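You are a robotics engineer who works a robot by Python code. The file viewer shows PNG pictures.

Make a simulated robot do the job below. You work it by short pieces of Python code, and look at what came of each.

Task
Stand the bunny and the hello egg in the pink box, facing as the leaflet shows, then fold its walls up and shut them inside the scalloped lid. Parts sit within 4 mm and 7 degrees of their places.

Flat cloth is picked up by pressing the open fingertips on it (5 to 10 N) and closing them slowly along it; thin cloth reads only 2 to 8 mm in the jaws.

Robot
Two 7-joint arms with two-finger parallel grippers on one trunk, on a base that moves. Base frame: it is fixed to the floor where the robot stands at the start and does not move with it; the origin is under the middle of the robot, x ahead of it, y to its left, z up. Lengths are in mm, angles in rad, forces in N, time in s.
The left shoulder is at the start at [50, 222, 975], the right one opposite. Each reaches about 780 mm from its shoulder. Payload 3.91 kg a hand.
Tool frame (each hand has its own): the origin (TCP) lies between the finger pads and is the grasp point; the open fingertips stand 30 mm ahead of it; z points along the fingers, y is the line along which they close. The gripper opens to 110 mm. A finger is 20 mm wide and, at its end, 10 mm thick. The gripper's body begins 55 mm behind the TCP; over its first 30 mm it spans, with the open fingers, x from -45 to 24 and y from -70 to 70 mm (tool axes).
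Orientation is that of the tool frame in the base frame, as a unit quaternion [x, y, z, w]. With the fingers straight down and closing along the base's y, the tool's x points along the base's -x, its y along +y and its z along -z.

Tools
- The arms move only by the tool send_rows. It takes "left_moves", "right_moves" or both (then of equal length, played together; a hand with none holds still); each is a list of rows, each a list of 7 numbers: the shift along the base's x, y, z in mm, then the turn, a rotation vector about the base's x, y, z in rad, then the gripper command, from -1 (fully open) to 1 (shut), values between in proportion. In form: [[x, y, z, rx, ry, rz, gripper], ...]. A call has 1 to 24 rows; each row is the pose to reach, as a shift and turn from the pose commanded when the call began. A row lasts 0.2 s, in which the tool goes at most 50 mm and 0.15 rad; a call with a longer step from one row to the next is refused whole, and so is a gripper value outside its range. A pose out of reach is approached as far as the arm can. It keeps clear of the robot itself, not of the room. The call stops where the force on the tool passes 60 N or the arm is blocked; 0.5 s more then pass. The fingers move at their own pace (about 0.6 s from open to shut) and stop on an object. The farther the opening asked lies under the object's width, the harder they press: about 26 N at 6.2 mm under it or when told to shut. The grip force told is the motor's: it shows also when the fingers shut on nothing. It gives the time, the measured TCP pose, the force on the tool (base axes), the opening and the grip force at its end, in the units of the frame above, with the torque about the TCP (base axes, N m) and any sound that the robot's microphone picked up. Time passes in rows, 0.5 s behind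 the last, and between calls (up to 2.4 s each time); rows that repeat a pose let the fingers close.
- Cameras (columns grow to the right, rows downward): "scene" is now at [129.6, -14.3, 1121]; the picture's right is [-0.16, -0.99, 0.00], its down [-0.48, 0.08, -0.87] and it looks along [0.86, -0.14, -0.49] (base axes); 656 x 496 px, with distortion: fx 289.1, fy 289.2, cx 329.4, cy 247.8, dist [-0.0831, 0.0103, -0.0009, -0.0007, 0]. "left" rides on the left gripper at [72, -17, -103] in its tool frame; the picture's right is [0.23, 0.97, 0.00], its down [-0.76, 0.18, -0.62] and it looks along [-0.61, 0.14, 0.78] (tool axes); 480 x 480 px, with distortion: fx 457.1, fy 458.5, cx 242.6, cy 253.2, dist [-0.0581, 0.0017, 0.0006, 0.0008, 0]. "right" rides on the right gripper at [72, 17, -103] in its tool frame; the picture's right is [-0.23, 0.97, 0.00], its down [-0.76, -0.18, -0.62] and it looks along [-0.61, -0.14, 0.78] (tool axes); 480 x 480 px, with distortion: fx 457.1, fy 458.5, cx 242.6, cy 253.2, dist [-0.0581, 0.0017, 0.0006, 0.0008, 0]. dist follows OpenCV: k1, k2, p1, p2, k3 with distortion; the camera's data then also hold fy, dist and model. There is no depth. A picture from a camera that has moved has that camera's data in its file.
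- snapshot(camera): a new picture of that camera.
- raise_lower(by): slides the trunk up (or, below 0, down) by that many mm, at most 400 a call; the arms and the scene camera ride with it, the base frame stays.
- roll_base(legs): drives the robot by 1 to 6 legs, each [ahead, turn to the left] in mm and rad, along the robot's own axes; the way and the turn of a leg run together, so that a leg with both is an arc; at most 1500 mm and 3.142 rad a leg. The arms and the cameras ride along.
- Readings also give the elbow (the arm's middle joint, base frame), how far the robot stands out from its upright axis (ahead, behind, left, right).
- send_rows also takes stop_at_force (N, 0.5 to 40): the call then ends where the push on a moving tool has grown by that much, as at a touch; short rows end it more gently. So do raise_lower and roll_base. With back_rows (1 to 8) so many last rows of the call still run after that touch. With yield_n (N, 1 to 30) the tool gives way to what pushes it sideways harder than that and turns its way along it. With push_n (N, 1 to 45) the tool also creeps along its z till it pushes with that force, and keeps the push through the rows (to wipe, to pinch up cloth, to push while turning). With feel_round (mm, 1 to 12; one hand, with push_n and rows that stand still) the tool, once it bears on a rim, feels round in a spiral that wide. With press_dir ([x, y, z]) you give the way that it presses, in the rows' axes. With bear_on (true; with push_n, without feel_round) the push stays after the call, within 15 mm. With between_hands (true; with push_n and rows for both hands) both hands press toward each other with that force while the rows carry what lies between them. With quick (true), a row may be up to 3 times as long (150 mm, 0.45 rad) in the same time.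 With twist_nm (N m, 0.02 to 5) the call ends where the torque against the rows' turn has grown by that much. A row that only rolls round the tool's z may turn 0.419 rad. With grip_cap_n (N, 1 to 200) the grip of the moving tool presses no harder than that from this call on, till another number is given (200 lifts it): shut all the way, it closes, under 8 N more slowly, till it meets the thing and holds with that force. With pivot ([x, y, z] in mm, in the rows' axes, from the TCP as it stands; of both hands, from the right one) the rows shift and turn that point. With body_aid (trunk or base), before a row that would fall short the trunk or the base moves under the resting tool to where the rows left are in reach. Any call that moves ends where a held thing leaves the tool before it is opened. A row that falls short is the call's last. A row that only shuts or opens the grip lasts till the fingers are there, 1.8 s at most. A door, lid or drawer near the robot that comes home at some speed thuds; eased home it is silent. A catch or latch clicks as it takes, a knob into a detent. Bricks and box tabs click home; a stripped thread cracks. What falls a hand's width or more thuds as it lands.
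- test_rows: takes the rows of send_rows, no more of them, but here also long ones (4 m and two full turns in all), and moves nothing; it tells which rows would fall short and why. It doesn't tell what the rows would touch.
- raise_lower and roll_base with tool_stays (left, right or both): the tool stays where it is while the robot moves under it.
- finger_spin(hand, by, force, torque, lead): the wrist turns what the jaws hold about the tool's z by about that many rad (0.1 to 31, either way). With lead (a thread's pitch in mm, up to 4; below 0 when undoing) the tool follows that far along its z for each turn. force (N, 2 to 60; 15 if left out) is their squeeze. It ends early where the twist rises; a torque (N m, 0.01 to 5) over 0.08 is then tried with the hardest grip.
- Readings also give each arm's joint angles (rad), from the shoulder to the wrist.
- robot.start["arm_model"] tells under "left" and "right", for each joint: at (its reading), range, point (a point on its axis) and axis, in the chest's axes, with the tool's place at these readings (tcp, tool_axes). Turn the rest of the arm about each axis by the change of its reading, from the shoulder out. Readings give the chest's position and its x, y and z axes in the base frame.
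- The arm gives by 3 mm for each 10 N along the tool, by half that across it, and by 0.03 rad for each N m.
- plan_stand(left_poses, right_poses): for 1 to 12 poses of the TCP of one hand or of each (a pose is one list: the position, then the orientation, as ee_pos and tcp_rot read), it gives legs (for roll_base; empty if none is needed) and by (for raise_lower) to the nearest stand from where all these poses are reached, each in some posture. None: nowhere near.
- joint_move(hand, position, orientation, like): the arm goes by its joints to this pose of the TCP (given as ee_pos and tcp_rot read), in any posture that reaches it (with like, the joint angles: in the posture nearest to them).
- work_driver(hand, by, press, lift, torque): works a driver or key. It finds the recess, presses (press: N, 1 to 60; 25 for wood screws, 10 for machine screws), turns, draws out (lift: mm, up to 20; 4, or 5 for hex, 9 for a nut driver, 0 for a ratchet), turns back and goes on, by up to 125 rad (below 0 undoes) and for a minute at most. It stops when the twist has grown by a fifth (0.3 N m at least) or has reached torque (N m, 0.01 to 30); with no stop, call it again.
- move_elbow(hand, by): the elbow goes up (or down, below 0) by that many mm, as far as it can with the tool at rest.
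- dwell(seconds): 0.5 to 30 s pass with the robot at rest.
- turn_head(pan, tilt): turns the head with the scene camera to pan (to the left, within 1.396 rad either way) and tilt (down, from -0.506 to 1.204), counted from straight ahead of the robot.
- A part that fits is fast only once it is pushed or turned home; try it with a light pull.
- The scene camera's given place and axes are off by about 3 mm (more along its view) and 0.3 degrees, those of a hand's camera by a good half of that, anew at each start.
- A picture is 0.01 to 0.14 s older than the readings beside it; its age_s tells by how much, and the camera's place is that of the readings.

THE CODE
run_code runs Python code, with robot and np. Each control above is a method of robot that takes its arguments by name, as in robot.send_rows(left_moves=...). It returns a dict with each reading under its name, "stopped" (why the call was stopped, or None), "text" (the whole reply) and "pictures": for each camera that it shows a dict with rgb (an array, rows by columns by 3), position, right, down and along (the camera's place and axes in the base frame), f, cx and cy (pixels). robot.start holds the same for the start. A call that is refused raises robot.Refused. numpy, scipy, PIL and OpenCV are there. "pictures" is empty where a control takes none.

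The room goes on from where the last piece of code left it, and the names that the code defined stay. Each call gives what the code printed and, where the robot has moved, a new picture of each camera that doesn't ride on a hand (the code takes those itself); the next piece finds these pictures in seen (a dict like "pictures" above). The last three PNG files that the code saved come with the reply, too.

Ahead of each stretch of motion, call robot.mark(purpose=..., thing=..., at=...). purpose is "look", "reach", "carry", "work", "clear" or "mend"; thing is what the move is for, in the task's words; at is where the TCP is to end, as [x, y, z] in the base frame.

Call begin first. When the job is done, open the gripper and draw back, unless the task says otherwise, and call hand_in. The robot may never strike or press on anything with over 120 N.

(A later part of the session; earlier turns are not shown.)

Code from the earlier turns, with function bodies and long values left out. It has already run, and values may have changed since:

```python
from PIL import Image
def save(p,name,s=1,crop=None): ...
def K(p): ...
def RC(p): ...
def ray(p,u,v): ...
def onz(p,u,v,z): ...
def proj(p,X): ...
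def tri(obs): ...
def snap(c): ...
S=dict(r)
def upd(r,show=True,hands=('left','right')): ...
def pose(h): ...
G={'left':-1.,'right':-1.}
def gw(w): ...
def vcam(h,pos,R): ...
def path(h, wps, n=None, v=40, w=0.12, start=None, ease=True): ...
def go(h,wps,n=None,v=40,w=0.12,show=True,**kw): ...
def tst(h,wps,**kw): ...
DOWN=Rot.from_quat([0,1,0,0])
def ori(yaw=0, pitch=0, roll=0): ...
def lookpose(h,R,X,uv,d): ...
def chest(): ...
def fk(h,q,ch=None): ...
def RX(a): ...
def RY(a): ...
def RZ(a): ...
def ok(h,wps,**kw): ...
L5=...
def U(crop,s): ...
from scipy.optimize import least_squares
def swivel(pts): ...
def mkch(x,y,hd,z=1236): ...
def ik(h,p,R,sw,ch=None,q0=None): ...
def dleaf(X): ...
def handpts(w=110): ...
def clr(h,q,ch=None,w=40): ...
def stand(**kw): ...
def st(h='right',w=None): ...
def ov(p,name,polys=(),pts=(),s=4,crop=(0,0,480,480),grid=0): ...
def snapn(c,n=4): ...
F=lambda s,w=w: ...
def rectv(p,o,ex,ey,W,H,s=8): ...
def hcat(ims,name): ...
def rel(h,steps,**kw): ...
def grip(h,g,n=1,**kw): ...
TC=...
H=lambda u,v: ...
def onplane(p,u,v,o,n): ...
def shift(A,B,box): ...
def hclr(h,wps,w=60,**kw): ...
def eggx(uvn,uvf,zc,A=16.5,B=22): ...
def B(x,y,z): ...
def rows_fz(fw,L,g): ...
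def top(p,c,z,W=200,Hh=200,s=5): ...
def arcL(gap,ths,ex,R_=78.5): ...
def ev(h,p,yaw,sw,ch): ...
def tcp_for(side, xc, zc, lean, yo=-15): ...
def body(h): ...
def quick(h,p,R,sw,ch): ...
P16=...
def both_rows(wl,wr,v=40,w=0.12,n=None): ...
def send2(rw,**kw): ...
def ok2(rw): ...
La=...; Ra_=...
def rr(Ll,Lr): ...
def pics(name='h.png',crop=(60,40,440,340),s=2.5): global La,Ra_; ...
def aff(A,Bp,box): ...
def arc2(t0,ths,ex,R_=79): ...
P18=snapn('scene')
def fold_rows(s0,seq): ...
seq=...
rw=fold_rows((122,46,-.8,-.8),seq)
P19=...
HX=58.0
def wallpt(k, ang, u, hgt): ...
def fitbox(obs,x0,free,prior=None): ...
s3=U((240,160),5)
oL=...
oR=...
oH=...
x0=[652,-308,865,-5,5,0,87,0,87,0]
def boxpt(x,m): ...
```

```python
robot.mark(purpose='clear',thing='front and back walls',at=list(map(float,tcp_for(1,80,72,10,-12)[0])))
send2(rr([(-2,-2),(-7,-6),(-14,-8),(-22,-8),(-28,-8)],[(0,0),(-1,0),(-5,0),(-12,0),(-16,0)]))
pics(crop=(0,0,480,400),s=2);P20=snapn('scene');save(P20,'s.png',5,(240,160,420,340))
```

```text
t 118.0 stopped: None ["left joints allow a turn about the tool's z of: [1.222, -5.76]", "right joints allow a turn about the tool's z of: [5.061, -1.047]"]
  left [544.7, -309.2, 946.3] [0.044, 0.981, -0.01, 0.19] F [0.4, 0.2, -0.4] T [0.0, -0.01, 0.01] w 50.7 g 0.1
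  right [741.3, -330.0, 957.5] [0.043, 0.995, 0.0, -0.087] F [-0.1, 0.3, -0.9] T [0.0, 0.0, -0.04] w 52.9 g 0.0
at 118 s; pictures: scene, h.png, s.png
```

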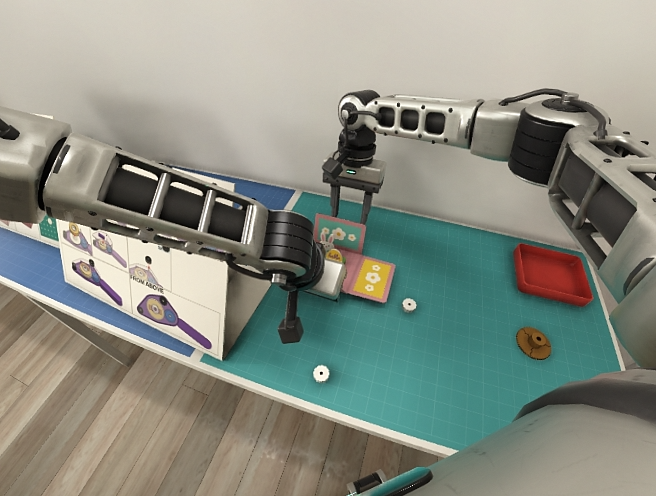

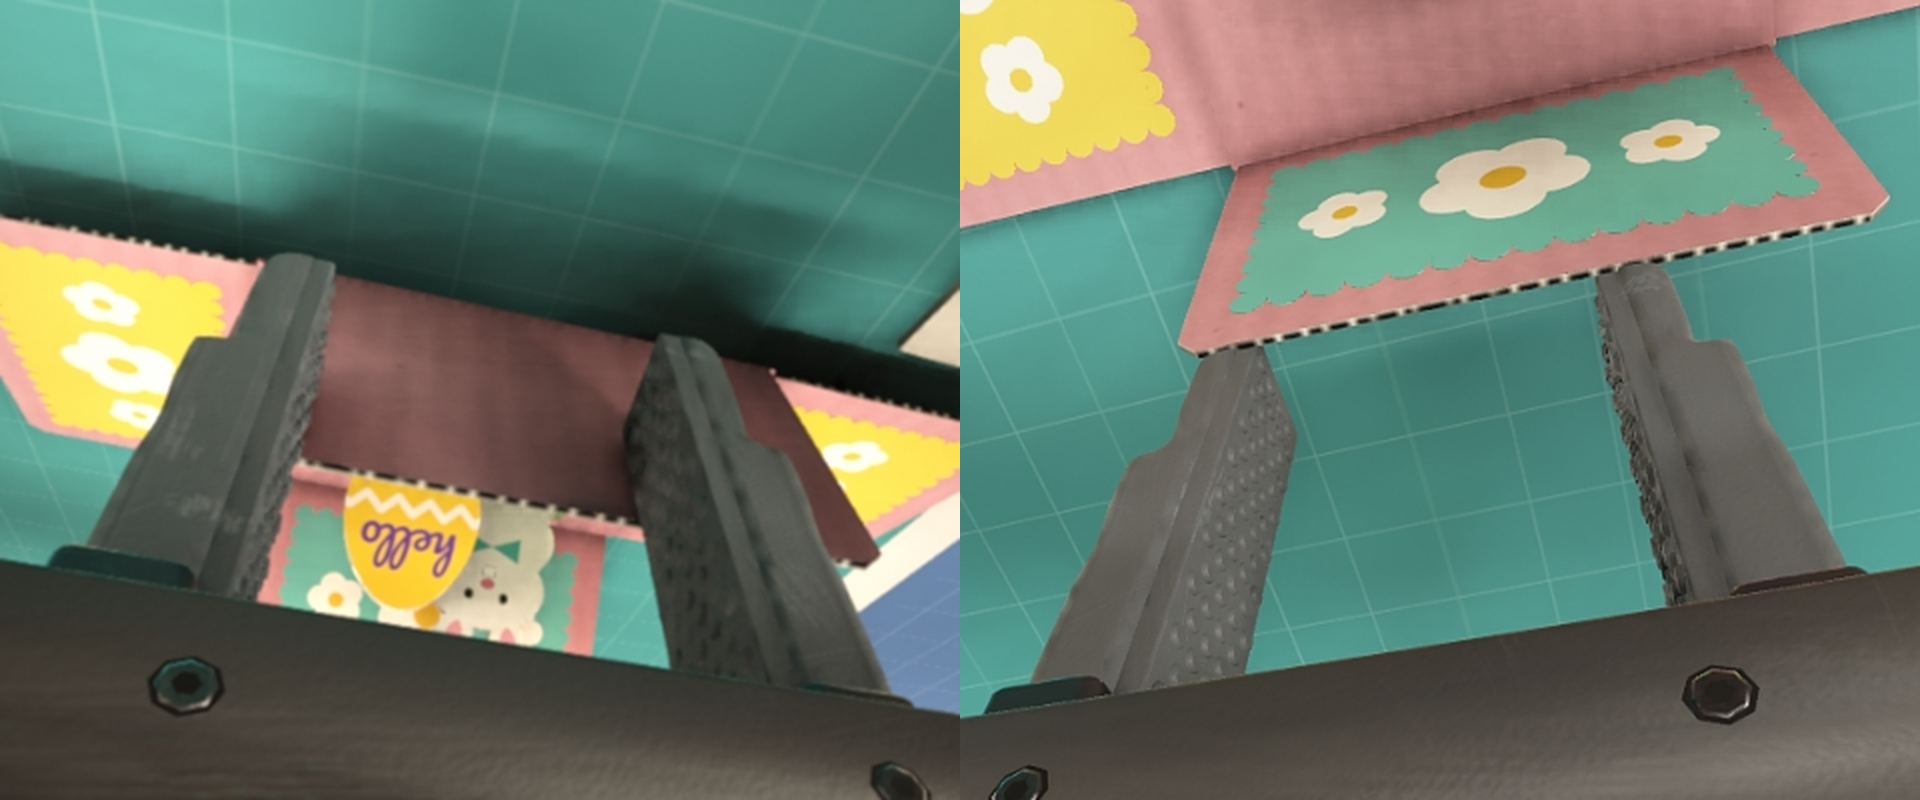

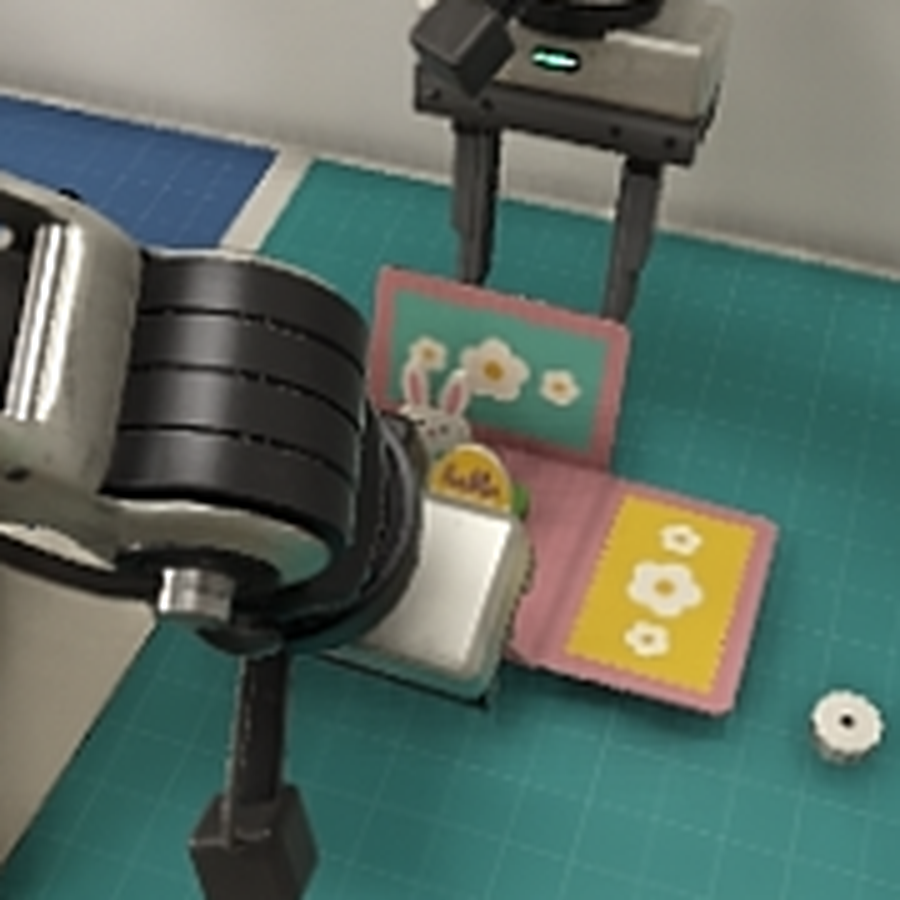

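```python
oH=[(P20,s3(680,539),('f',30.3,-97,0)),(P20,s3(664,587),('f',0,-97,0)),(P20,s3(647,639),('f',-30.3,-97,0)),(P20,s3(560,388),(0,-30.3,39)),(P20,s3(494,371),(0,0,39)),(P20,s3(427,354),(0,30.3,39))]
xb=fitbox(oH,x0,[0,1,2,3,4,6])
oL=[(La,H(101,304),('f',-30.3,-97,0)),(La,H(122,365),('f',0,-97,0)),(La,H(853,456),('f',-30.3,97,0)),(La,H(262,262),('f',-59,-57,0)),(La,H(772,369),('f',-59,57,0)),(La,H(880,556),(2,-57,75)),(La,H(336,600),(0,-30.3,39))]
xb=fitbox(oL+oH,x0,[0,1,2,3,4,6,8])
send2(rr([(-3,-3),(-8,-9),(-14,-16),(-18,-21),(-18,-21)],[(-4,-1),(-10,-4),(-17,-8),(-22,-11),(-22,-11)]))
pics(crop=(0,0,480,400),s=2);P21=snapn('scene');save(P21,'s.png',5,(240,160,420,340))
```

```text
xyz [ 647.3 -306.8  869.8] yaw,pitch,roll [-5.6  8.6  0. ] walls [86.  0. 87.  0.] rms 0.09
xyz [ 648.9 -306.3  869.3] yaw,pitch,roll [-4.6  7.9  0. ] walls [89.2  0.  53.8  0. ] rms 1.38
t 119.2 stopped: None ["left joints allow a turn about the tool's z of: [1.571, -5.585]", "right joints allow a turn about the tool's z of: [5.061, -0.873]"]
  left [527.3, -309.7, 926.1] [0.044, 0.981, -0.01, 0.19] F [0.3, 0.2, 0.5] T [-0.02, 0.05, 0.04] w 50.7 g 0.1
  right [765.1, -329.6, 948.1] [0.044, 0.995, -0.001, -0.088] F [0.5, -0.4, -0.5] T [-0.02, 0.04, 0.03] w 52.8 g 0.0
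at 119 s; pictures: scene, h.png, s.png
```

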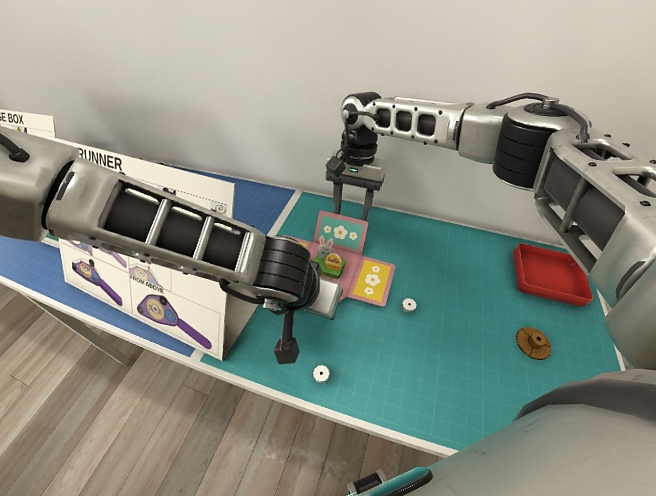

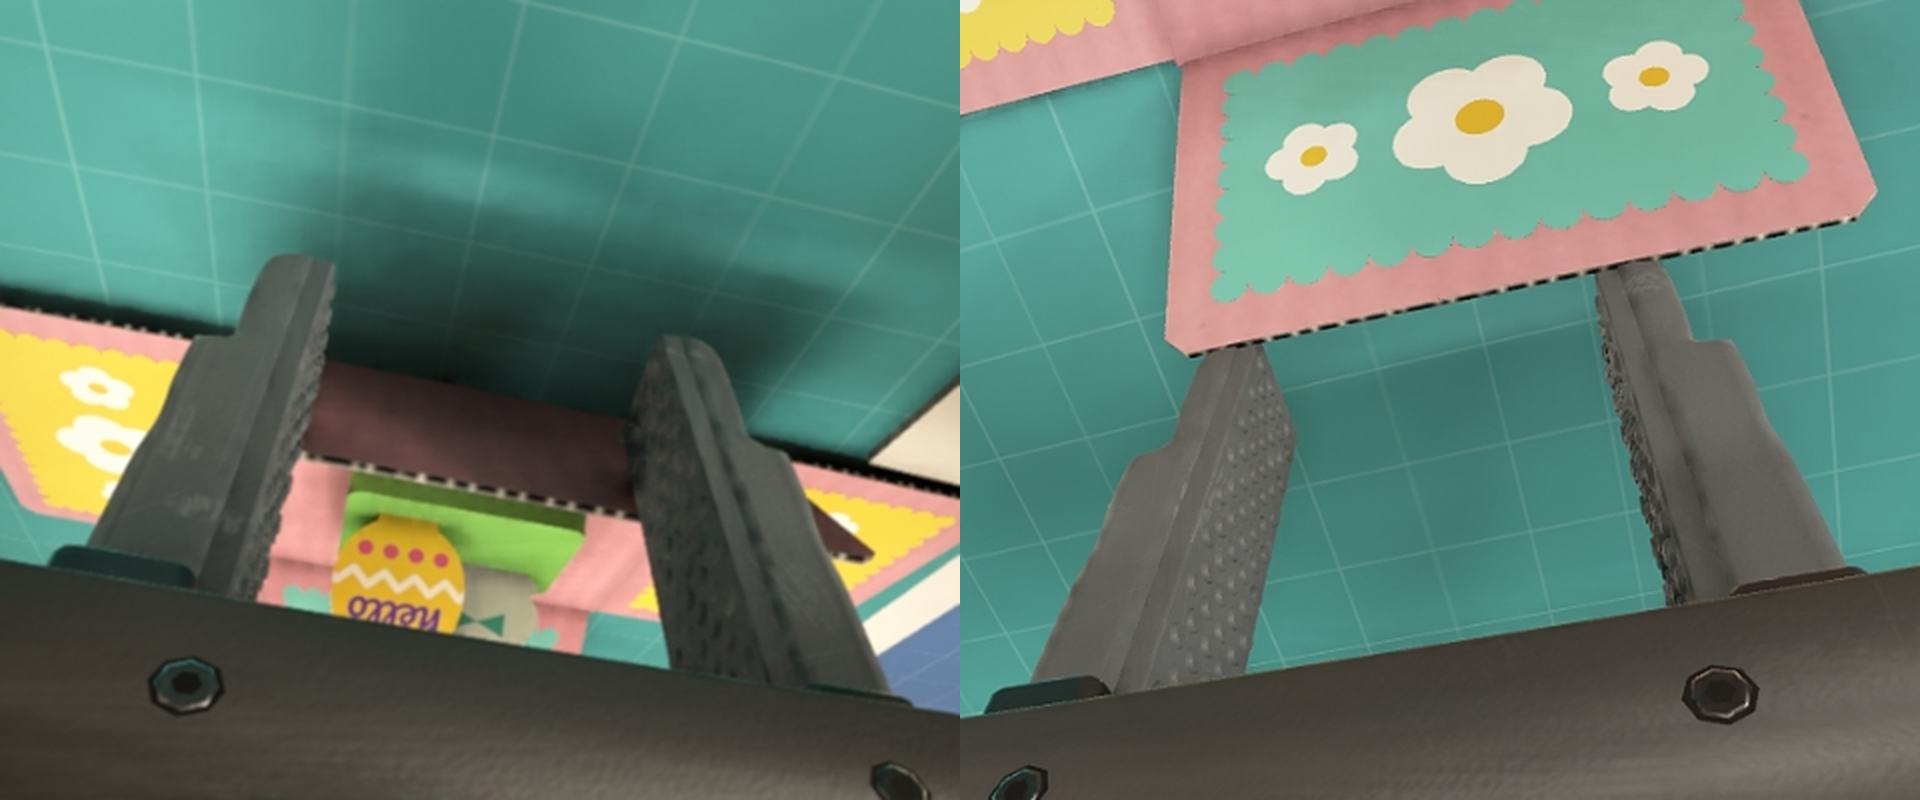

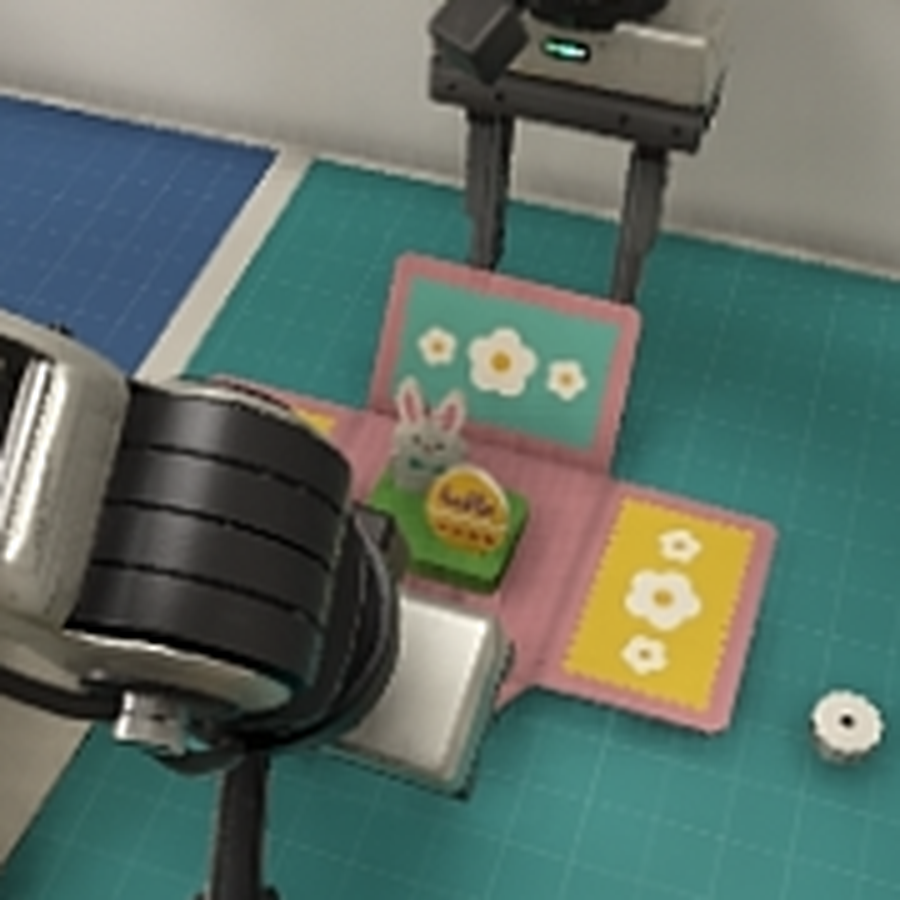

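```python
oH=[(P21,s3(678,545),('f',30.3,-97,0)),(P21,s3(662,598),('f',0,-97,0)),(P21,s3(644,654),('f',-30.3,-97,0)),(P21,s3(566,380),(0,-30.3,39)),(P21,s3(501,362),(0,0,39)),(P21,s3(437,346),(0,30.3,39))]
xb=fitbox(oH,x0,[0,1,2,3,4,6])
La1,Ra1=La,Ra_
r=upd(robot.dwell(seconds=6));print(r['text'])
pics(crop=(0,0,480,400),s=2);P22=snapn('scene')
print(shift(P21,P22,(358,262,392,302)),shift(P21,P22,(322,218,362,245)),shift(Ra1,Ra_,(130,10,400,120)),shift(La1,La,(165,235,300,310)))
```

```text
xyz [ 646.7 -306.6  862.4] yaw,pitch,roll [-5.4  3.1  0. ] walls [60.8  0.  87.   0. ] rms 0.08
t 125.2 stopped: None []
  left [527.0, -310.2, 926.1] [0.044, 0.981, -0.01, 0.19] F [-0.3, -0.2, -0.6] T [-0.02, 0.01, -0.03] w 50.7 g 0.0
  right [765.2, -329.9, 947.9] [0.044, 0.995, -0.001, -0.087] F [-0.2, -0.6, 1.0] T [0.02, -0.03, 0.01] w 52.9 g 0.1
t: 125.2
left_ee_pos: [527.0, -310.2, 926.1]
left_tcp_rot: [0.044, 0.981, -0.01, 0.19]
left_wrist_force: [-0.3, -0.2, -0.6]
left_mean force: [-0.14, -0.01, -0.02]
left_torque: [-0.02, 0.01, -0.03]
left_gripper_width: 50.7
left_finger_force: 0.0
left_joint angles: [1.749, -0.07, -2.199, 1.794, -2.002, 0.789, -1.716]
left_elbow: [353.1, -94.7, 1278.1]
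right_ee_pos: [765.2, -329.9, 947.9]
right_tcp_rot: [0.044, 0.995, -0.001, -0.087]
right_wrist_force: [-0.2, -0.6, 1.0]
right_mean force: [0.19, 0.01, -0.06]
right_torque: [0.02, -0.03, 0.01]
right_gripper_width: 52.9
right_finger_force: 0.1
right_joint angles: [1.419, 0.524, -1.653, 0.935, -1.431, 1.454, -2.063]
right_elbow: [631.9, -560.6, 1191.4]
trunk travel left (down, up): [-478.0, 5.0]
robot x, y, heading: [171.9, -441.5, 0.597]
stands out: [629.0, 293.0, 293.0, 415.0]
chest position: [173.3, -444.4, 1234.2]
chest axes: [[0.8274, 0.5617, 0.0], [-0.5617, 0.8274, 0.0], [0.0, 0.0, 1.0]]
head pan, tilt: [-0.349, 0.85]
[0.13 0.  ] [0.06 0.06] [-1.03  0.59] [0.5  0.07]
at 125 s; pictures: scene, h.png
```

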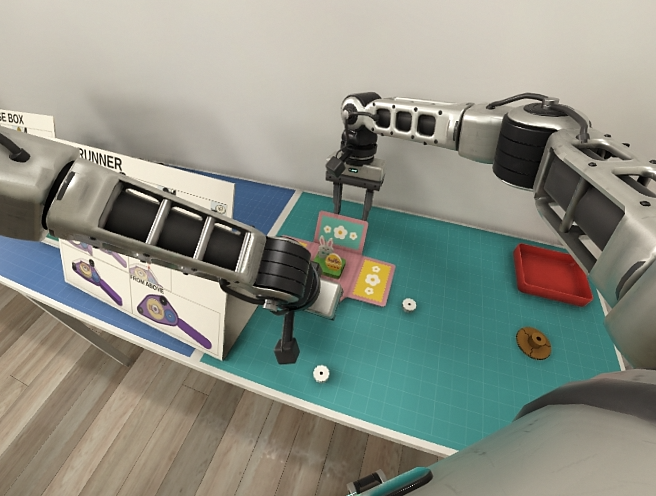

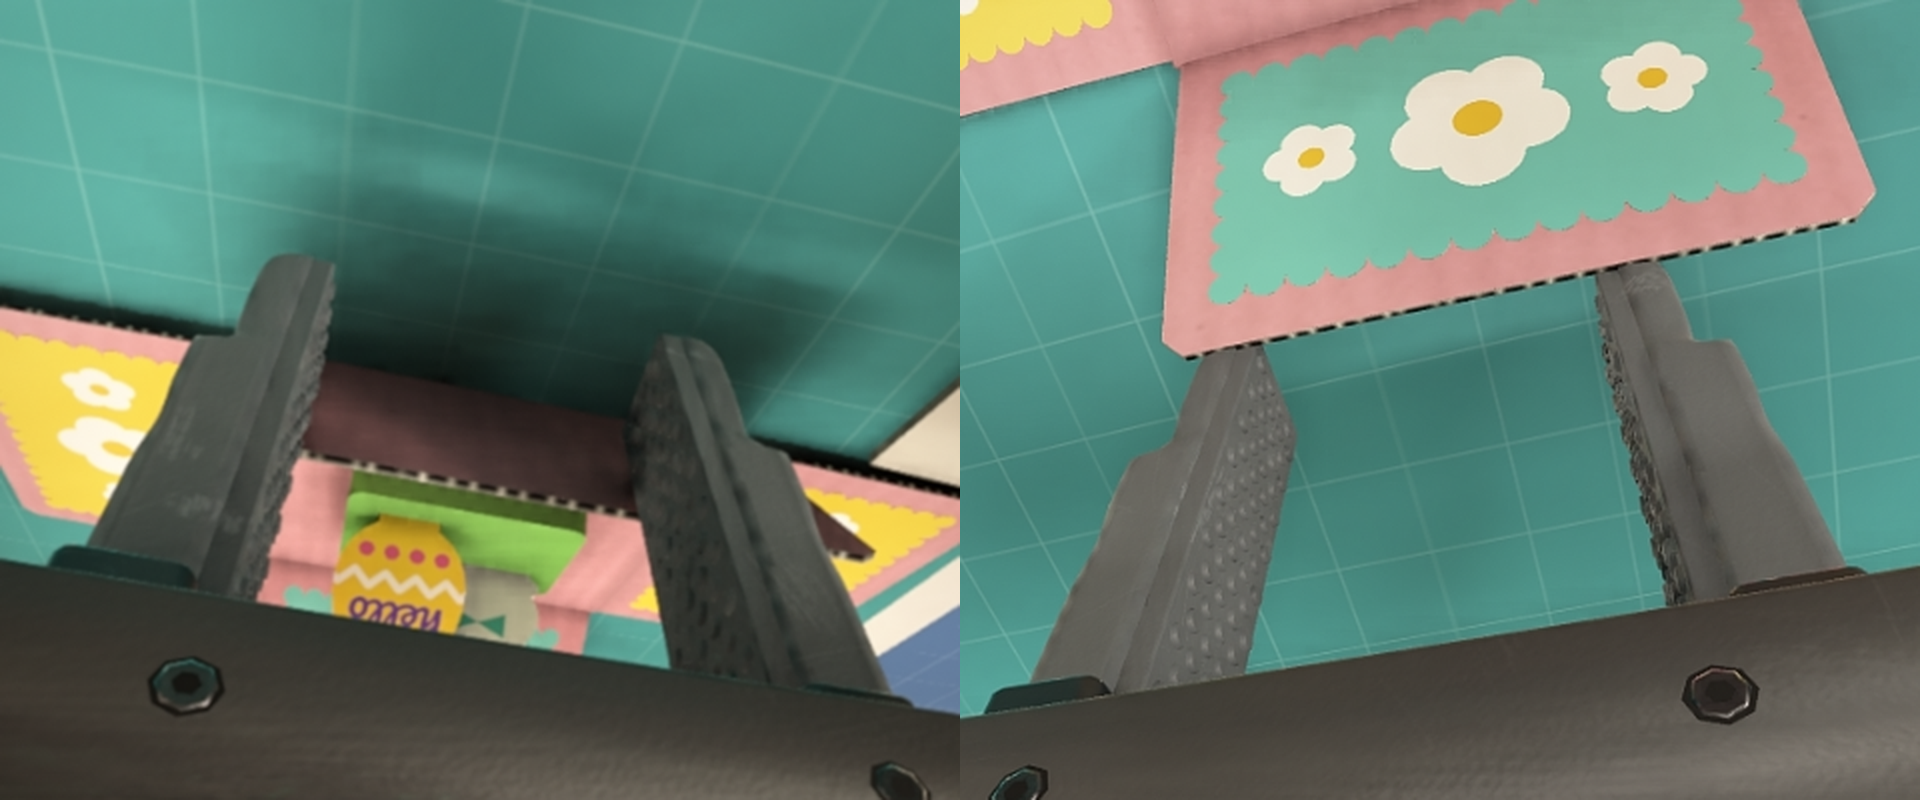

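```python
def rows_side(h,side,s0,seq):
    p0,R0_=tcp_for(side,*s0);rows=[]
    for s in seq:
        p,R=tcp_for(side,*s);rows.append([*map(float,p-p0),*map(float,(R*R0_.inv()).as_rotvec()),G[h]])
    return rows
rw=dict(left_moves=rows_side('left',-1,(109,41,22),[(112,38,20),(117,32,16),(123,22,11),(128,11,7),(138,8,4),(148,12,2),(152,35,0)]),
        right_moves=rows_side('right',1,(101,59,10),[(106,54,9),(114,44,7),(122,29,5),(127,13,3),(137,8,1),(146,12,0),(149,35,-1)]))
if ok2(rw):
    send2(rw)
    pics(crop=(0,0,480,400),s=2);P23=snapn('scene');save(P23,'s.png',5,(240,160,420,340))
    print(shift(P16,P23,(358,262,392,302)),shift(P16,P23,(334,224,368,252)))
print('tray',[onz(P16,*H(*uv),884).round() for uv in[(1035,490),(1168,512),(1186,597),(1030,570)]])
```

```text
t 127.1 stopped: None ["left joints allow a turn about the tool's z of: [0.698, -4.189]", "right joints allow a turn about the tool's z of: [5.061, -0.873]"]
  left [494.3, -306.9, 926.4] [0.046, 0.999, -0.003, 0.0] F [0.6, 0.4, 1.2] T [-0.02, 0.03, -0.02] w 50.7 g 0.1
  right [806.2, -336.9, 923.0] [0.045, 0.999, -0.003, 0.006] F [-0.2, 0.8, -0.7] T [0.02, -0.01, -0.01] w 52.6 g 0.1
[ 0.39 -0.2 ] [-0.83 -4.84]
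tray [array([ 794., -711.,  884.]), array([ 798., -864.,  884.]), array([ 680., -846.,  884.]), array([ 676., -686.,  884.])]
at 127 s; pictures: scene, h.png, s.png
```

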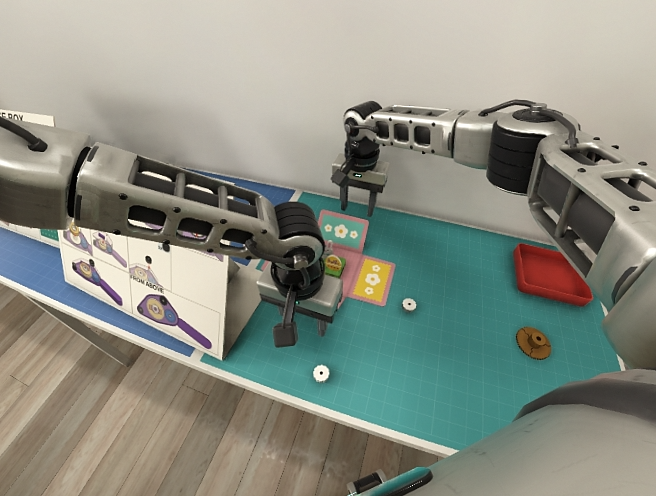

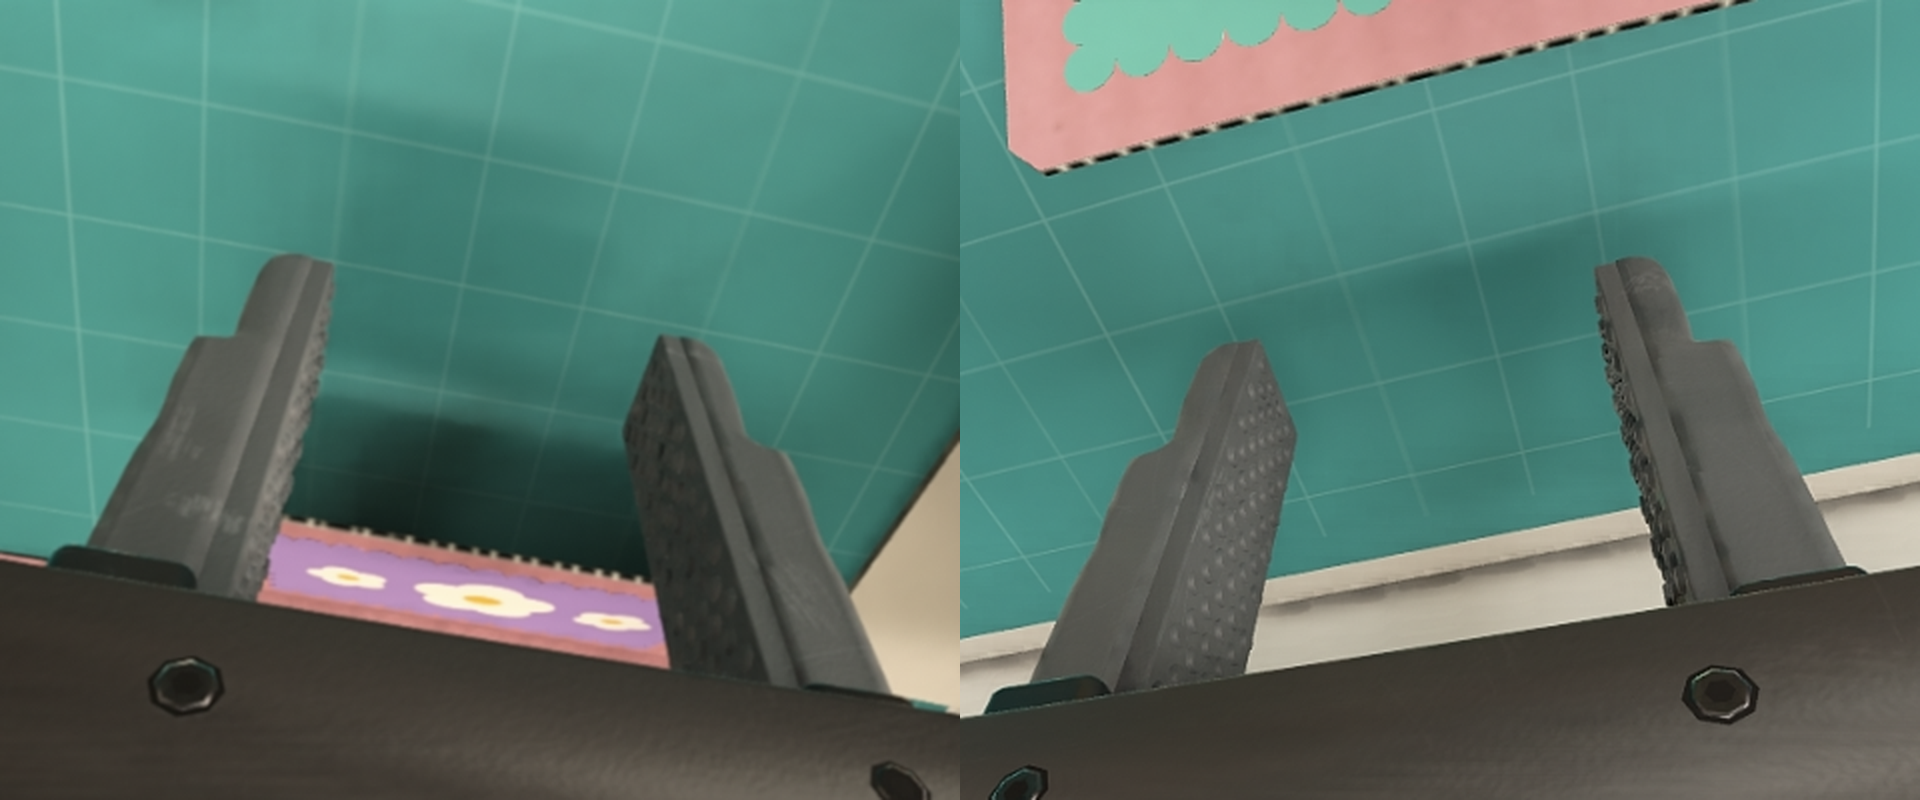

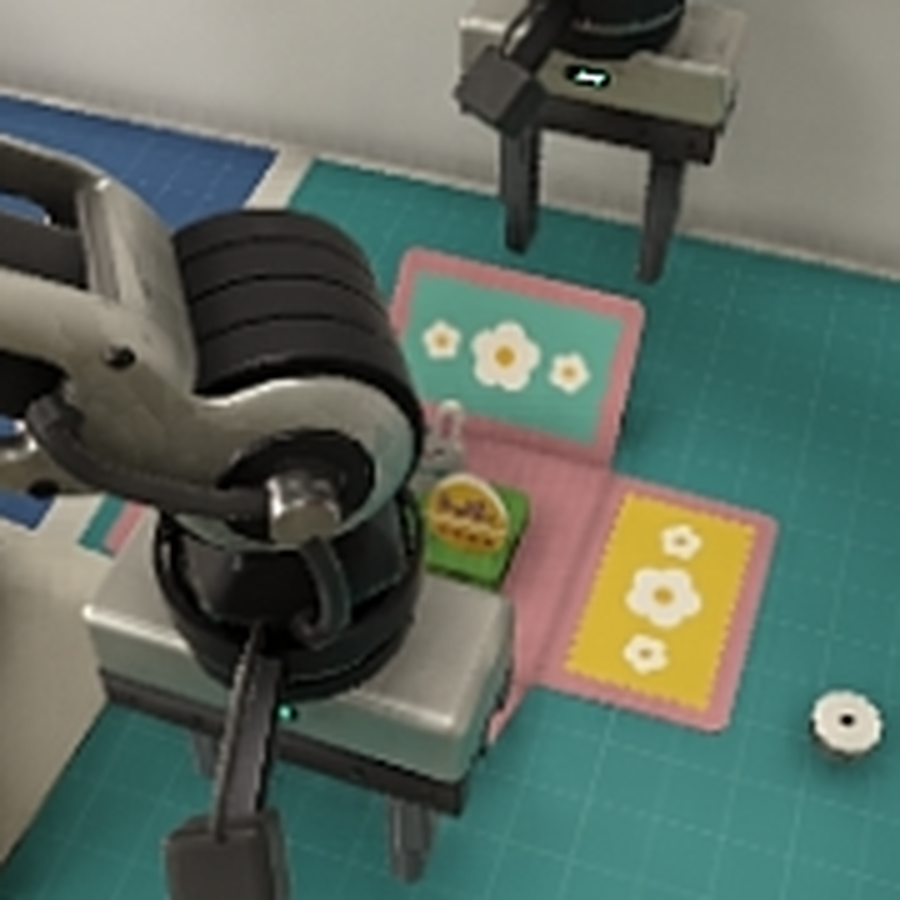

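```python
oH=[(P23,s3(680,542),('f',30.3,-97,0)),(P23,s3(663,596),('f',0,-97,0)),(P23,s3(645,654),('f',-30.3,-97,0)),(P23,s3(569,372),(0,-30.3,39)),(P23,s3(505,356),(0,0,39)),(P23,s3(441,340),(0,30.3,39))]
x0=[652,-308,860,-5,0,0,50,0,33,0]
xb=fitbox(oH,x0,[0,1,3,6])
x1=[654,-308.5,860.5,-5.2,0,0,50,0,33,0]
oL=[(La,H(347,577),(2,30.3,39)),(La,H(482,601),(2,0,39)),(La,H(612,622),(2,-30.3,39)),(La,H(470,550),(2,0,79))]
fitbox(oL[:3],x1,[0,1,8])
oR=[(Ra_,H(85,171),(0,-52.3,79)),(Ra_,H(48,149),(0,-56.8,74.7))]
fitbox(oR,x1,[1,6])
for t in range(28,42,2):
    x1[8]=t;print(t,proj(La,boxpt(np.array(x1),(2,0,79)))*2+1)
```

```text
xyz [ 649. -307.  860.] yaw,pitch,roll [-5.3  0.   0. ] walls [51.2  0.  33.   0. ] rms 0.06
xyz [ 653.4 -306.8  860.5] yaw,pitch,roll [-5.2  0.   0. ] walls [50.   0.  35.3  0. ] rms 0.16
xyz [ 654.  -306.1  860.5] yaw,pitch,roll [-5.2  0.   0. ] walls [52.1  0.  33.   0. ] rms 0.4
28 [[517.928 513.415]]
30 [[516.445 527.182]]
32 [[514.825 541.292]]
34 [[513.07 555.71]]
36 [[511.184 570.398]]
38 [[509.169 585.317]]
40 [[507.031 600.424]]
at 127 s; pictures: none, as the robot has not moved
```

```python
BC=np.array([653.5,-307,0]);BA=-5.3
wl=[([470,-320,1020],),([400,-270,1225],)];wr=[([790,-350,1010],),([620,-480,1235],RZ(-30)*DOWN,gw(60))]
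rw=both_rows(wl,wr,v=45);hc=hclr('left',wl);print(hc)
if ok2(rw) and min(hc)>20:
    robot.mark(purpose='reach',thing='scalloped lid',at=[836,622,915])
    send2(rw)
    upd(robot.roll_base(legs=[[0,float(np.radians(92)-S['robot x, y, heading'][2])]]));print(S['robot x, y, heading'],S['stands out'])
```

```text
[36, 41, 47, 50, 67, 94, 118, 143, 156]
t 129.6 stopped: None ["left joints allow a turn about the tool's z of: [0.873, -5.934]", "right joints allow a turn about the tool's z of: [4.189, -1.92]"]
  left [401.2, -269.2, 1223.4] [0.046, 0.999, -0.003, 0.001] F [0.0, 0.4, -0.8] T [0.0, 0.0, -0.02] w 50.7 g 0.1
  right [618.7, -478.1, 1239.3] [0.255, 0.967, -0.001, 0.005] F [-0.1, 0.0, -0.6] T [-0.07, -0.01, 0.01] w 58.7 g 0.1
t 132.6 stopped: None []
  left [155.8, -157.8, 1223.3] [-0.43, 0.903, -0.001, 0.001] F [0.3, 0.8, 0.0] T [0.01, 0.02, 0.03] w 50.7 g 0.0
  right [449.5, -92.6, 1238.2] [-0.229, 0.973, 0.001, 0.003] F [0.1, 1.2, -0.2] T [0.0, 0.02, -0.01] w 58.7 g 0.1
[175.4, -445.6, 1.574] [411.0, 293.0, 358.0, 543.0]
at 133 s; pictures: scene
```

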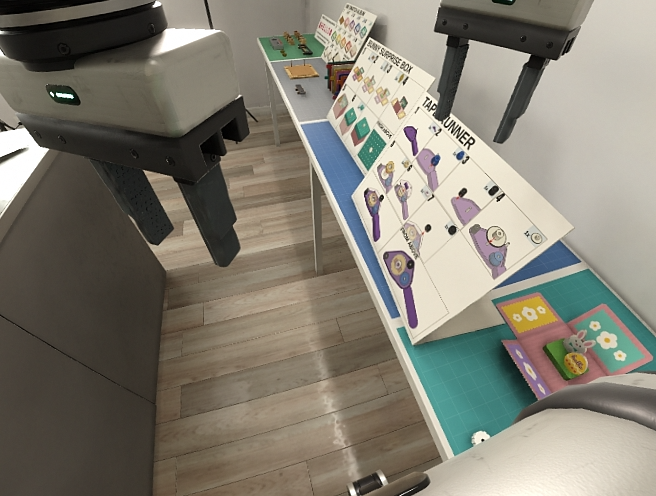

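```python
upd(robot.roll_base(legs=[[560,0],[245,-0.24]]));print(S['robot x, y, heading'],S['stands out']);st()
KN=onz(L5,214,227,907);print(KN,[onz(L5,u/2,v/2,859).round() for u,v in[(358,340),(523,360),(331,430)]],[onz(L5,u/2,v/2,882).round() for u,v in[(340,358),(511,378),(378,491)]])
for sw in(-50,-65,-80):
    q,e_=ik('right',[835,620,915],RZ(8.4)*DOWN,sw,q0=[1.9,1.2,-2.2,1.3,-1.3,1,-2.1]);print(q.round(2),round(e_,1),clr('right',q))
wp=[([835,620,1160],RZ(8.4)*DOWN,gw(60))];print(hclr('right',wp),ok('right',wp))
```

```text
t 137.5 stopped: None []
  left [230.7, 640.8, 1221.6] [-0.33, 0.944, -0.002, -0.001] F [0.9, -0.4, -1.0] T [0.0, 0.02, -0.03] w 50.7 g 0.1
  right [530.7, 643.1, 1240.0] [-0.121, 0.993, 0.0, 0.005] F [0.5, -0.1, 0.7] T [0.01, -0.01, -0.03] w 58.7 g 0.1
[185.4, 358.4, 1.358] [411.0, 293.0, 357.0, 543.0]
  q [2.07, 1.105, -1.484, 1.955, -1.143, 1.972, -1.084] elbow [690.6, 436.0, 1312.3] {'upper': 123, 'fore': 140, 'wrist': 250, 'hand': 162, 'sw': -98} chest z 1236.3
[834.169 619.299 907.   ] [array([908., 578., 859.]), array([785., 560., 859.]), array([943., 673., 859.])] [array([910., 578., 882.]), array([785., 558., 882.]), array([893., 700., 882.])]
[ 1.89  1.23 -2.57  1.16 -1.15  1.   -2.18] 0.0 {'upper': 73, 'fore': 51, 'wrist': 91, 'hand': 66, 'sw': -52}
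[ 1.59  1.32 -2.09  1.16 -1.35  1.11 -2.14] 0.0 {'upper': 49, 'fore': 42, 'wrist': 91, 'hand': 66, 'sw': -65}
[ 1.    1.34 -1.3   1.16 -1.57  1.26 -2.12] 0.0 {'upper': 16, 'fore': 22, 'wrist': 91, 'hand': 66, 'sw': -80}
[145, 109, 75, 49, 38, 37, 64, 100, 119] True
at 137 s; pictures: scene
```

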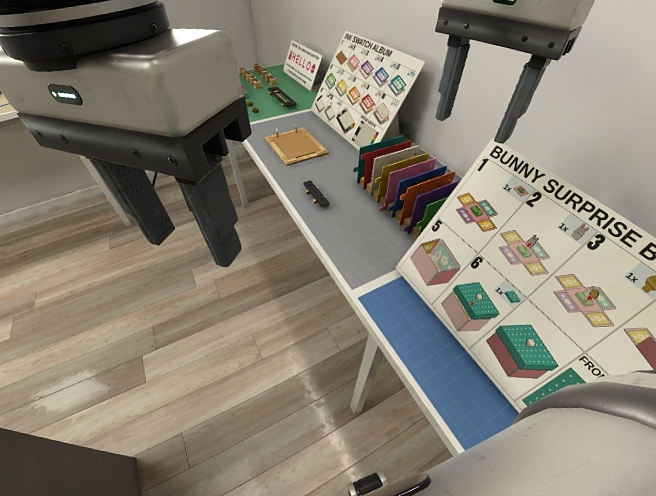

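```python
wp=[([750,626,1205],RZ(10)*DOWN),([825,620,1160],RZ(9)*DOWN,gw(70)),([838,619,1110],)]
hc=hclr('right',wp);print(hc)
if ok('right',wp) and min(hc)>25:
    go('right',wp);st()
    R30=snapn('right');save(R30,'r.png',2)
```

```text
[147, 115, 87, 65, 57, 53, 61, 79, 106, 91, 77]
t 140.1 stopped: None ["right joints allow a turn about the tool's z of: [5.061, -0.873]"]
  right [838.9, 620.0, 1107.9] [-0.078, 0.997, 0.0, 0.0] F [0.0, 0.8, 0.3] T [0.01, 0.0, 0.04] w 69.7 g 0.1
  q [1.861, 1.408, -1.705, 1.232, -1.58, 1.731, -2.121] elbow [710.5, 364.2, 1251.2] {'upper': 71, 'fore': 85, 'wrist': 138, 'hand': 76, 'sw': -96} chest z 1235.9
at 140 s; pictures: scene, r.png
```

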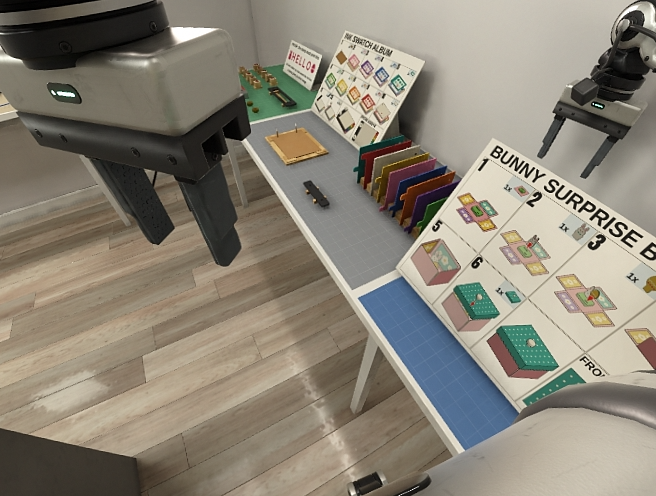

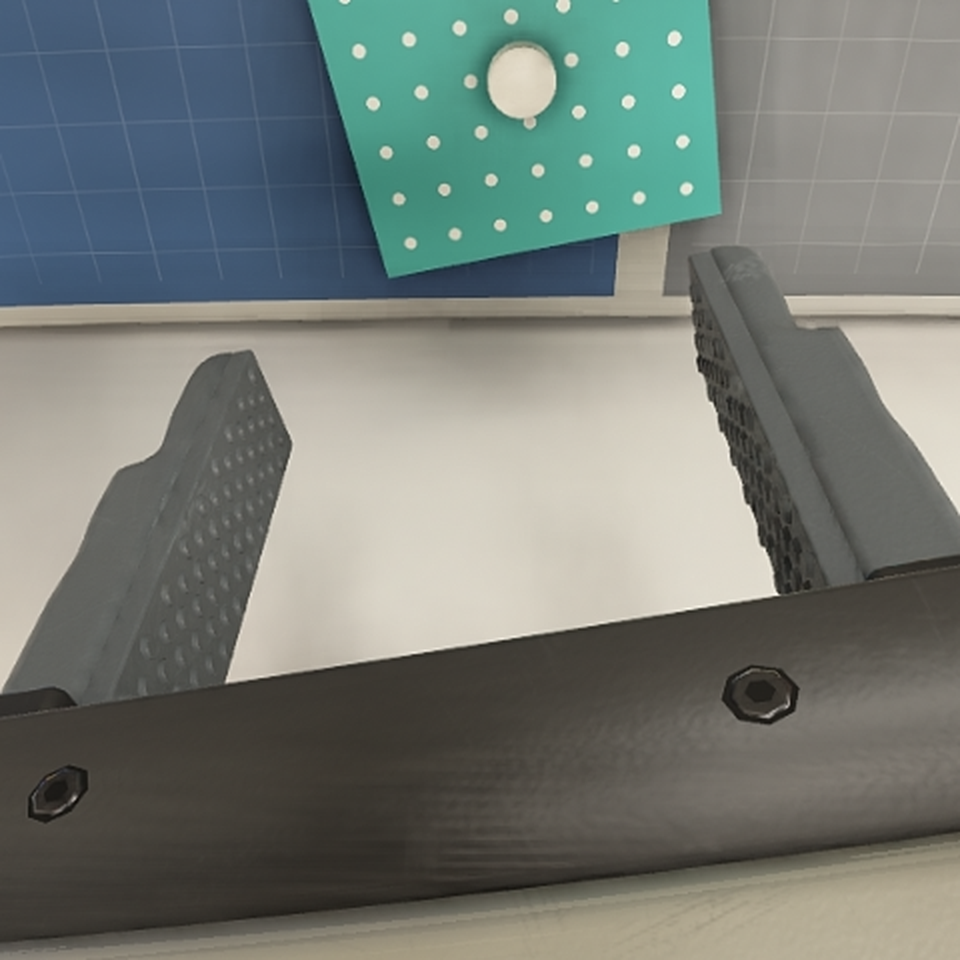

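```python
print('knob',tri([(R30,*H(521,84)),(L5,214,227)]),'corner',tri([(R30,*H(388,279)),(L5,*H(340,358))]),tri([(R30,*H(722,213)),(L5,*H(378,491))]))
upd(robot.move_elbow(hand='right',by=95),True,('right',));st()
kn=tri([(R30,*H(521,84)),(L5,214,227)])[0]
c1,c2=onz(R30,*H(388,279),882),onz(R30,*H(722,213),882);la=np.degrees(np.arctan2(c1[0]-c2[0],c2[1]-c1[1]));print(la,np.linalg.norm(c1-c2))
if clr('right',S['right_joint angles'])['sw']>-72:
    go('right',[([kn[0],kn[1]+1,985],RZ(la)*DOWN,gw(55))],v=35);st()
    R31=snapn('right');save(R31,'r.png',2)
```

```text
knob (array([839.8, 627.8, 898.7]), [1.3, 1.3]) corner (array([909.7, 573.9, 885.8]), [1.2, 1.2]) (array([894.5, 699.8, 881.6]), [0.9, 0.9])
t 141.4 stopped: None ['right hand out of reach, approached as far as the arm can: row 1']
  right [839.5, 619.4, 1107.8] [-0.077, 0.997, 0.001, 0.001] F [0.4, -0.4, 0.5] T [-0.01, -0.02, 0.02] w 69.7 g 0.1
  q [2.428, 1.347, -2.44, 1.234, -1.405, 1.604, -2.129] elbow [711.4, 366.0, 1282.9] {'upper': 100, 'fore': 117, 'wrist': 138, 'hand': 76, 'sw': -83} chest z 1236.4
7.837885669372017 127.69660416989127
at 141 s; pictures: scene
```

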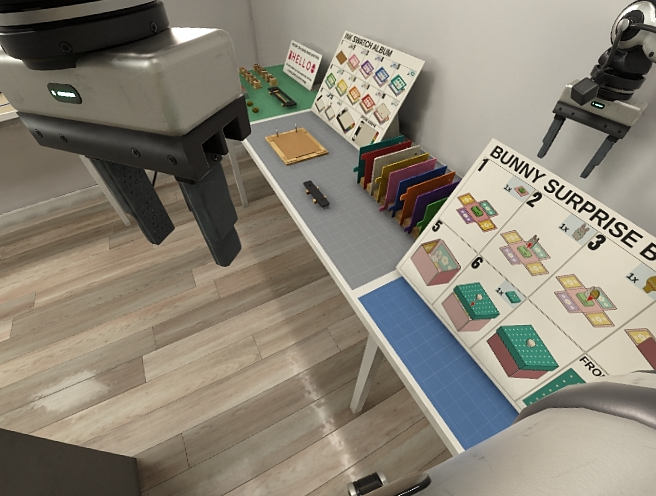

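```python
go('right',[([839.5,628.5,985],RZ(la)*DOWN,gw(55))],v=35);st()
R31=snapn('right');save(R31,'r.png',2);print(R31['position'])
```

```text
t 142.9 stopped: None ["right joints allow a turn about the tool's z of: [5.061, -0.873]"]
  right [840.0, 627.4, 984.9] [-0.072, 0.997, -0.002, -0.002] F [-0.6, 0.8, -0.5] T [0.01, 0.01, 0.05] w 56.6 g 0.0
  q [1.862, 1.346, -2.175, 1.189, -1.384, 1.306, -2.131] elbow [711.9, 381.0, 1246.5] {'upper': 66, 'fore': 72, 'wrist': 97, 'hand': 39, 'sw': -73} chest z 1234.0
[ 767.5  632.4 1088.3]
at 143 s; pictures: scene, r.png
```

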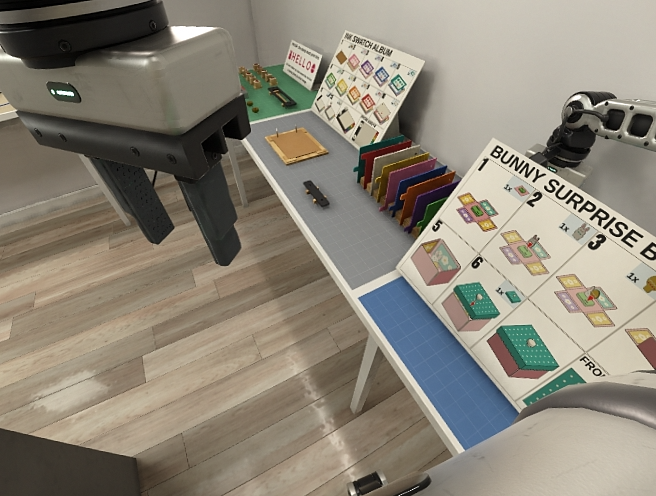

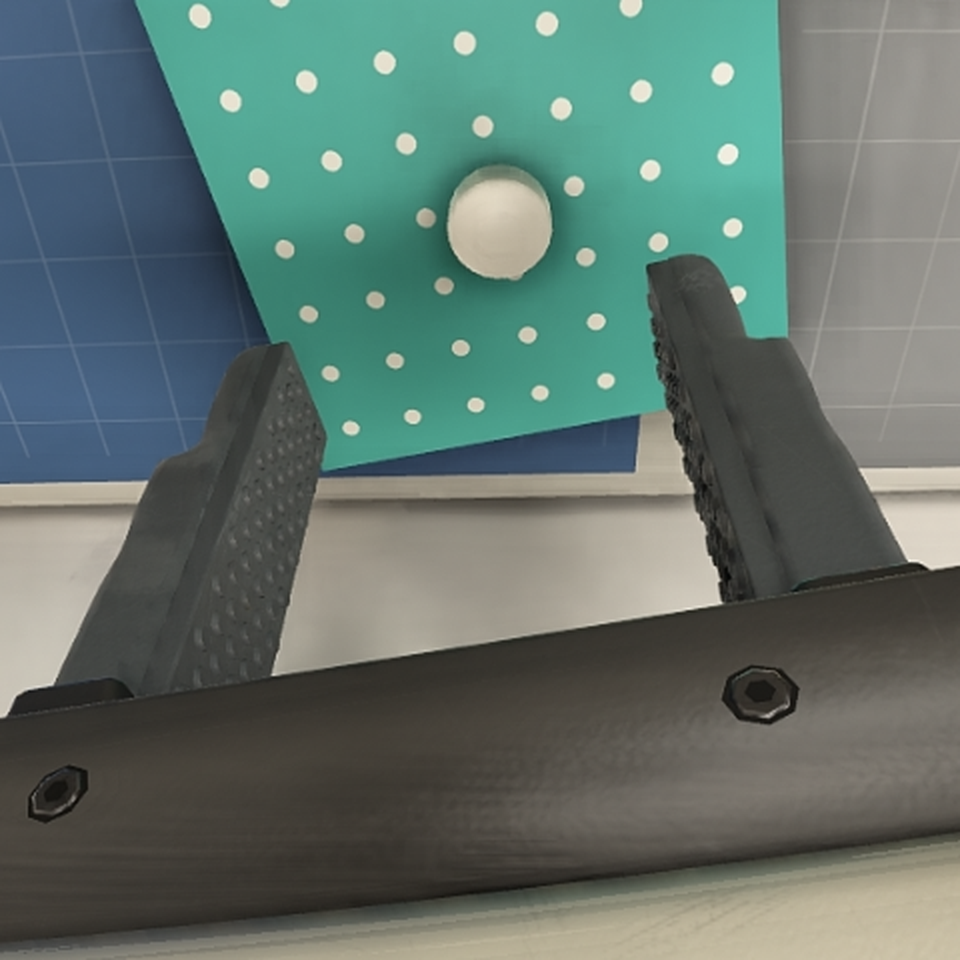

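```python
prs=[((358,51),(259,178)),((674,39),(728,154)),((410,243),(351,428)),((639,198),(606,381)),((511,17),(483,126)),((373,104),(285,249))]
for a_,b_ in prs: print(tri([(R30,*H(*a_)),(R31,*H(*b_))]))
for z in(879,882,885):
    print(z,np.linalg.norm(onz(R30,*H(373,104),z)-onz(R30,*H(674,39),z)),np.linalg.norm(onz(R31,*H(285,249),z)-onz(R31,*H(728,154),z)))
zl=102.5
D=np.array([onz(TC,*H(*uv),zl) for uv in[(285,249),(728,154),(464,43),(540,393),(136,0),(266,340),(778,0),(787,330),(330,470),(660,409)]]);print(D.round(1))
cen=(D[0]+D[1])/2
for z in(76,80,84,88): print(z,onz(TC,*H(500,228),z).round(1),[onz(TC,*H(*uv),z).round(1)[:2] for uv in[(448,234),(552,220),(492,166),(495,179),(510,277)]])
save(R31,'a.png',10,(210,70,290,150));save(L5,'b.png',8,(160,155,275,270))
```

```text
(array([830.4, 574.4, 883.7]), [0.1, 0.1])
(array([834. , 678.9, 883.5]), [0.1, 0.1])
(array([898. , 583.7, 884.3]), [0.1, 0.1])
(array([873. , 656.3, 915.7]), [7.8, 7.8])
(array([824. , 625.6, 882.8]), [0.0, 0.0])
(array([847.4, 576.9, 884. ]), [0.0, 0.0])
879 104.2361412046318 105.40914665470001
882 103.29396457427953 103.8982654317469
885 102.35178794392736 102.38738420879372
[[ -0.7 -47.5 102.5]
 [ -2.1  56.1 102.5]
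 [ 33.1   4.5 102.5]
 [-53.4   3.5 102.5]
 [ 57.1 -58.4 102.5]
 [-22.3 -60.8 102.5]
 [ 27.   68.6 102.5]
 [-49.3  67.4 102.5]
 [-64.5 -58.3 102.5]
 [-65.4  33.6 102.5]]
76 [ 2.7  5.  76. ] [array([ 3.9, -5.6]), array([ 2. , 15.6]), array([15.3,  6.2]), array([12.7,  6.2]), array([-8.1,  4.7])]
80 [ 1.2  4.7 80. ] [array([ 2.4, -6.1]), array([ 0.4, 15.5]), array([14. ,  5.9]), array([11.4,  5.9]), array([-9.9,  4.4])]
84 [-0.3  4.4 84. ] [array([ 0.9, -6.6]), array([-1.1, 15.4]), array([12.8,  5.7]), array([10. ,  5.7]), array([-11.7,   4.1])]
88 [-1.9  4.1 88. ] [array([-0.6, -7.2]), array([-2.7, 15.4]), array([11.5,  5.4]), array([8.7, 5.4]), array([-13.5,   3.8])]
at 143 s; pictures: a.png, b.png
```

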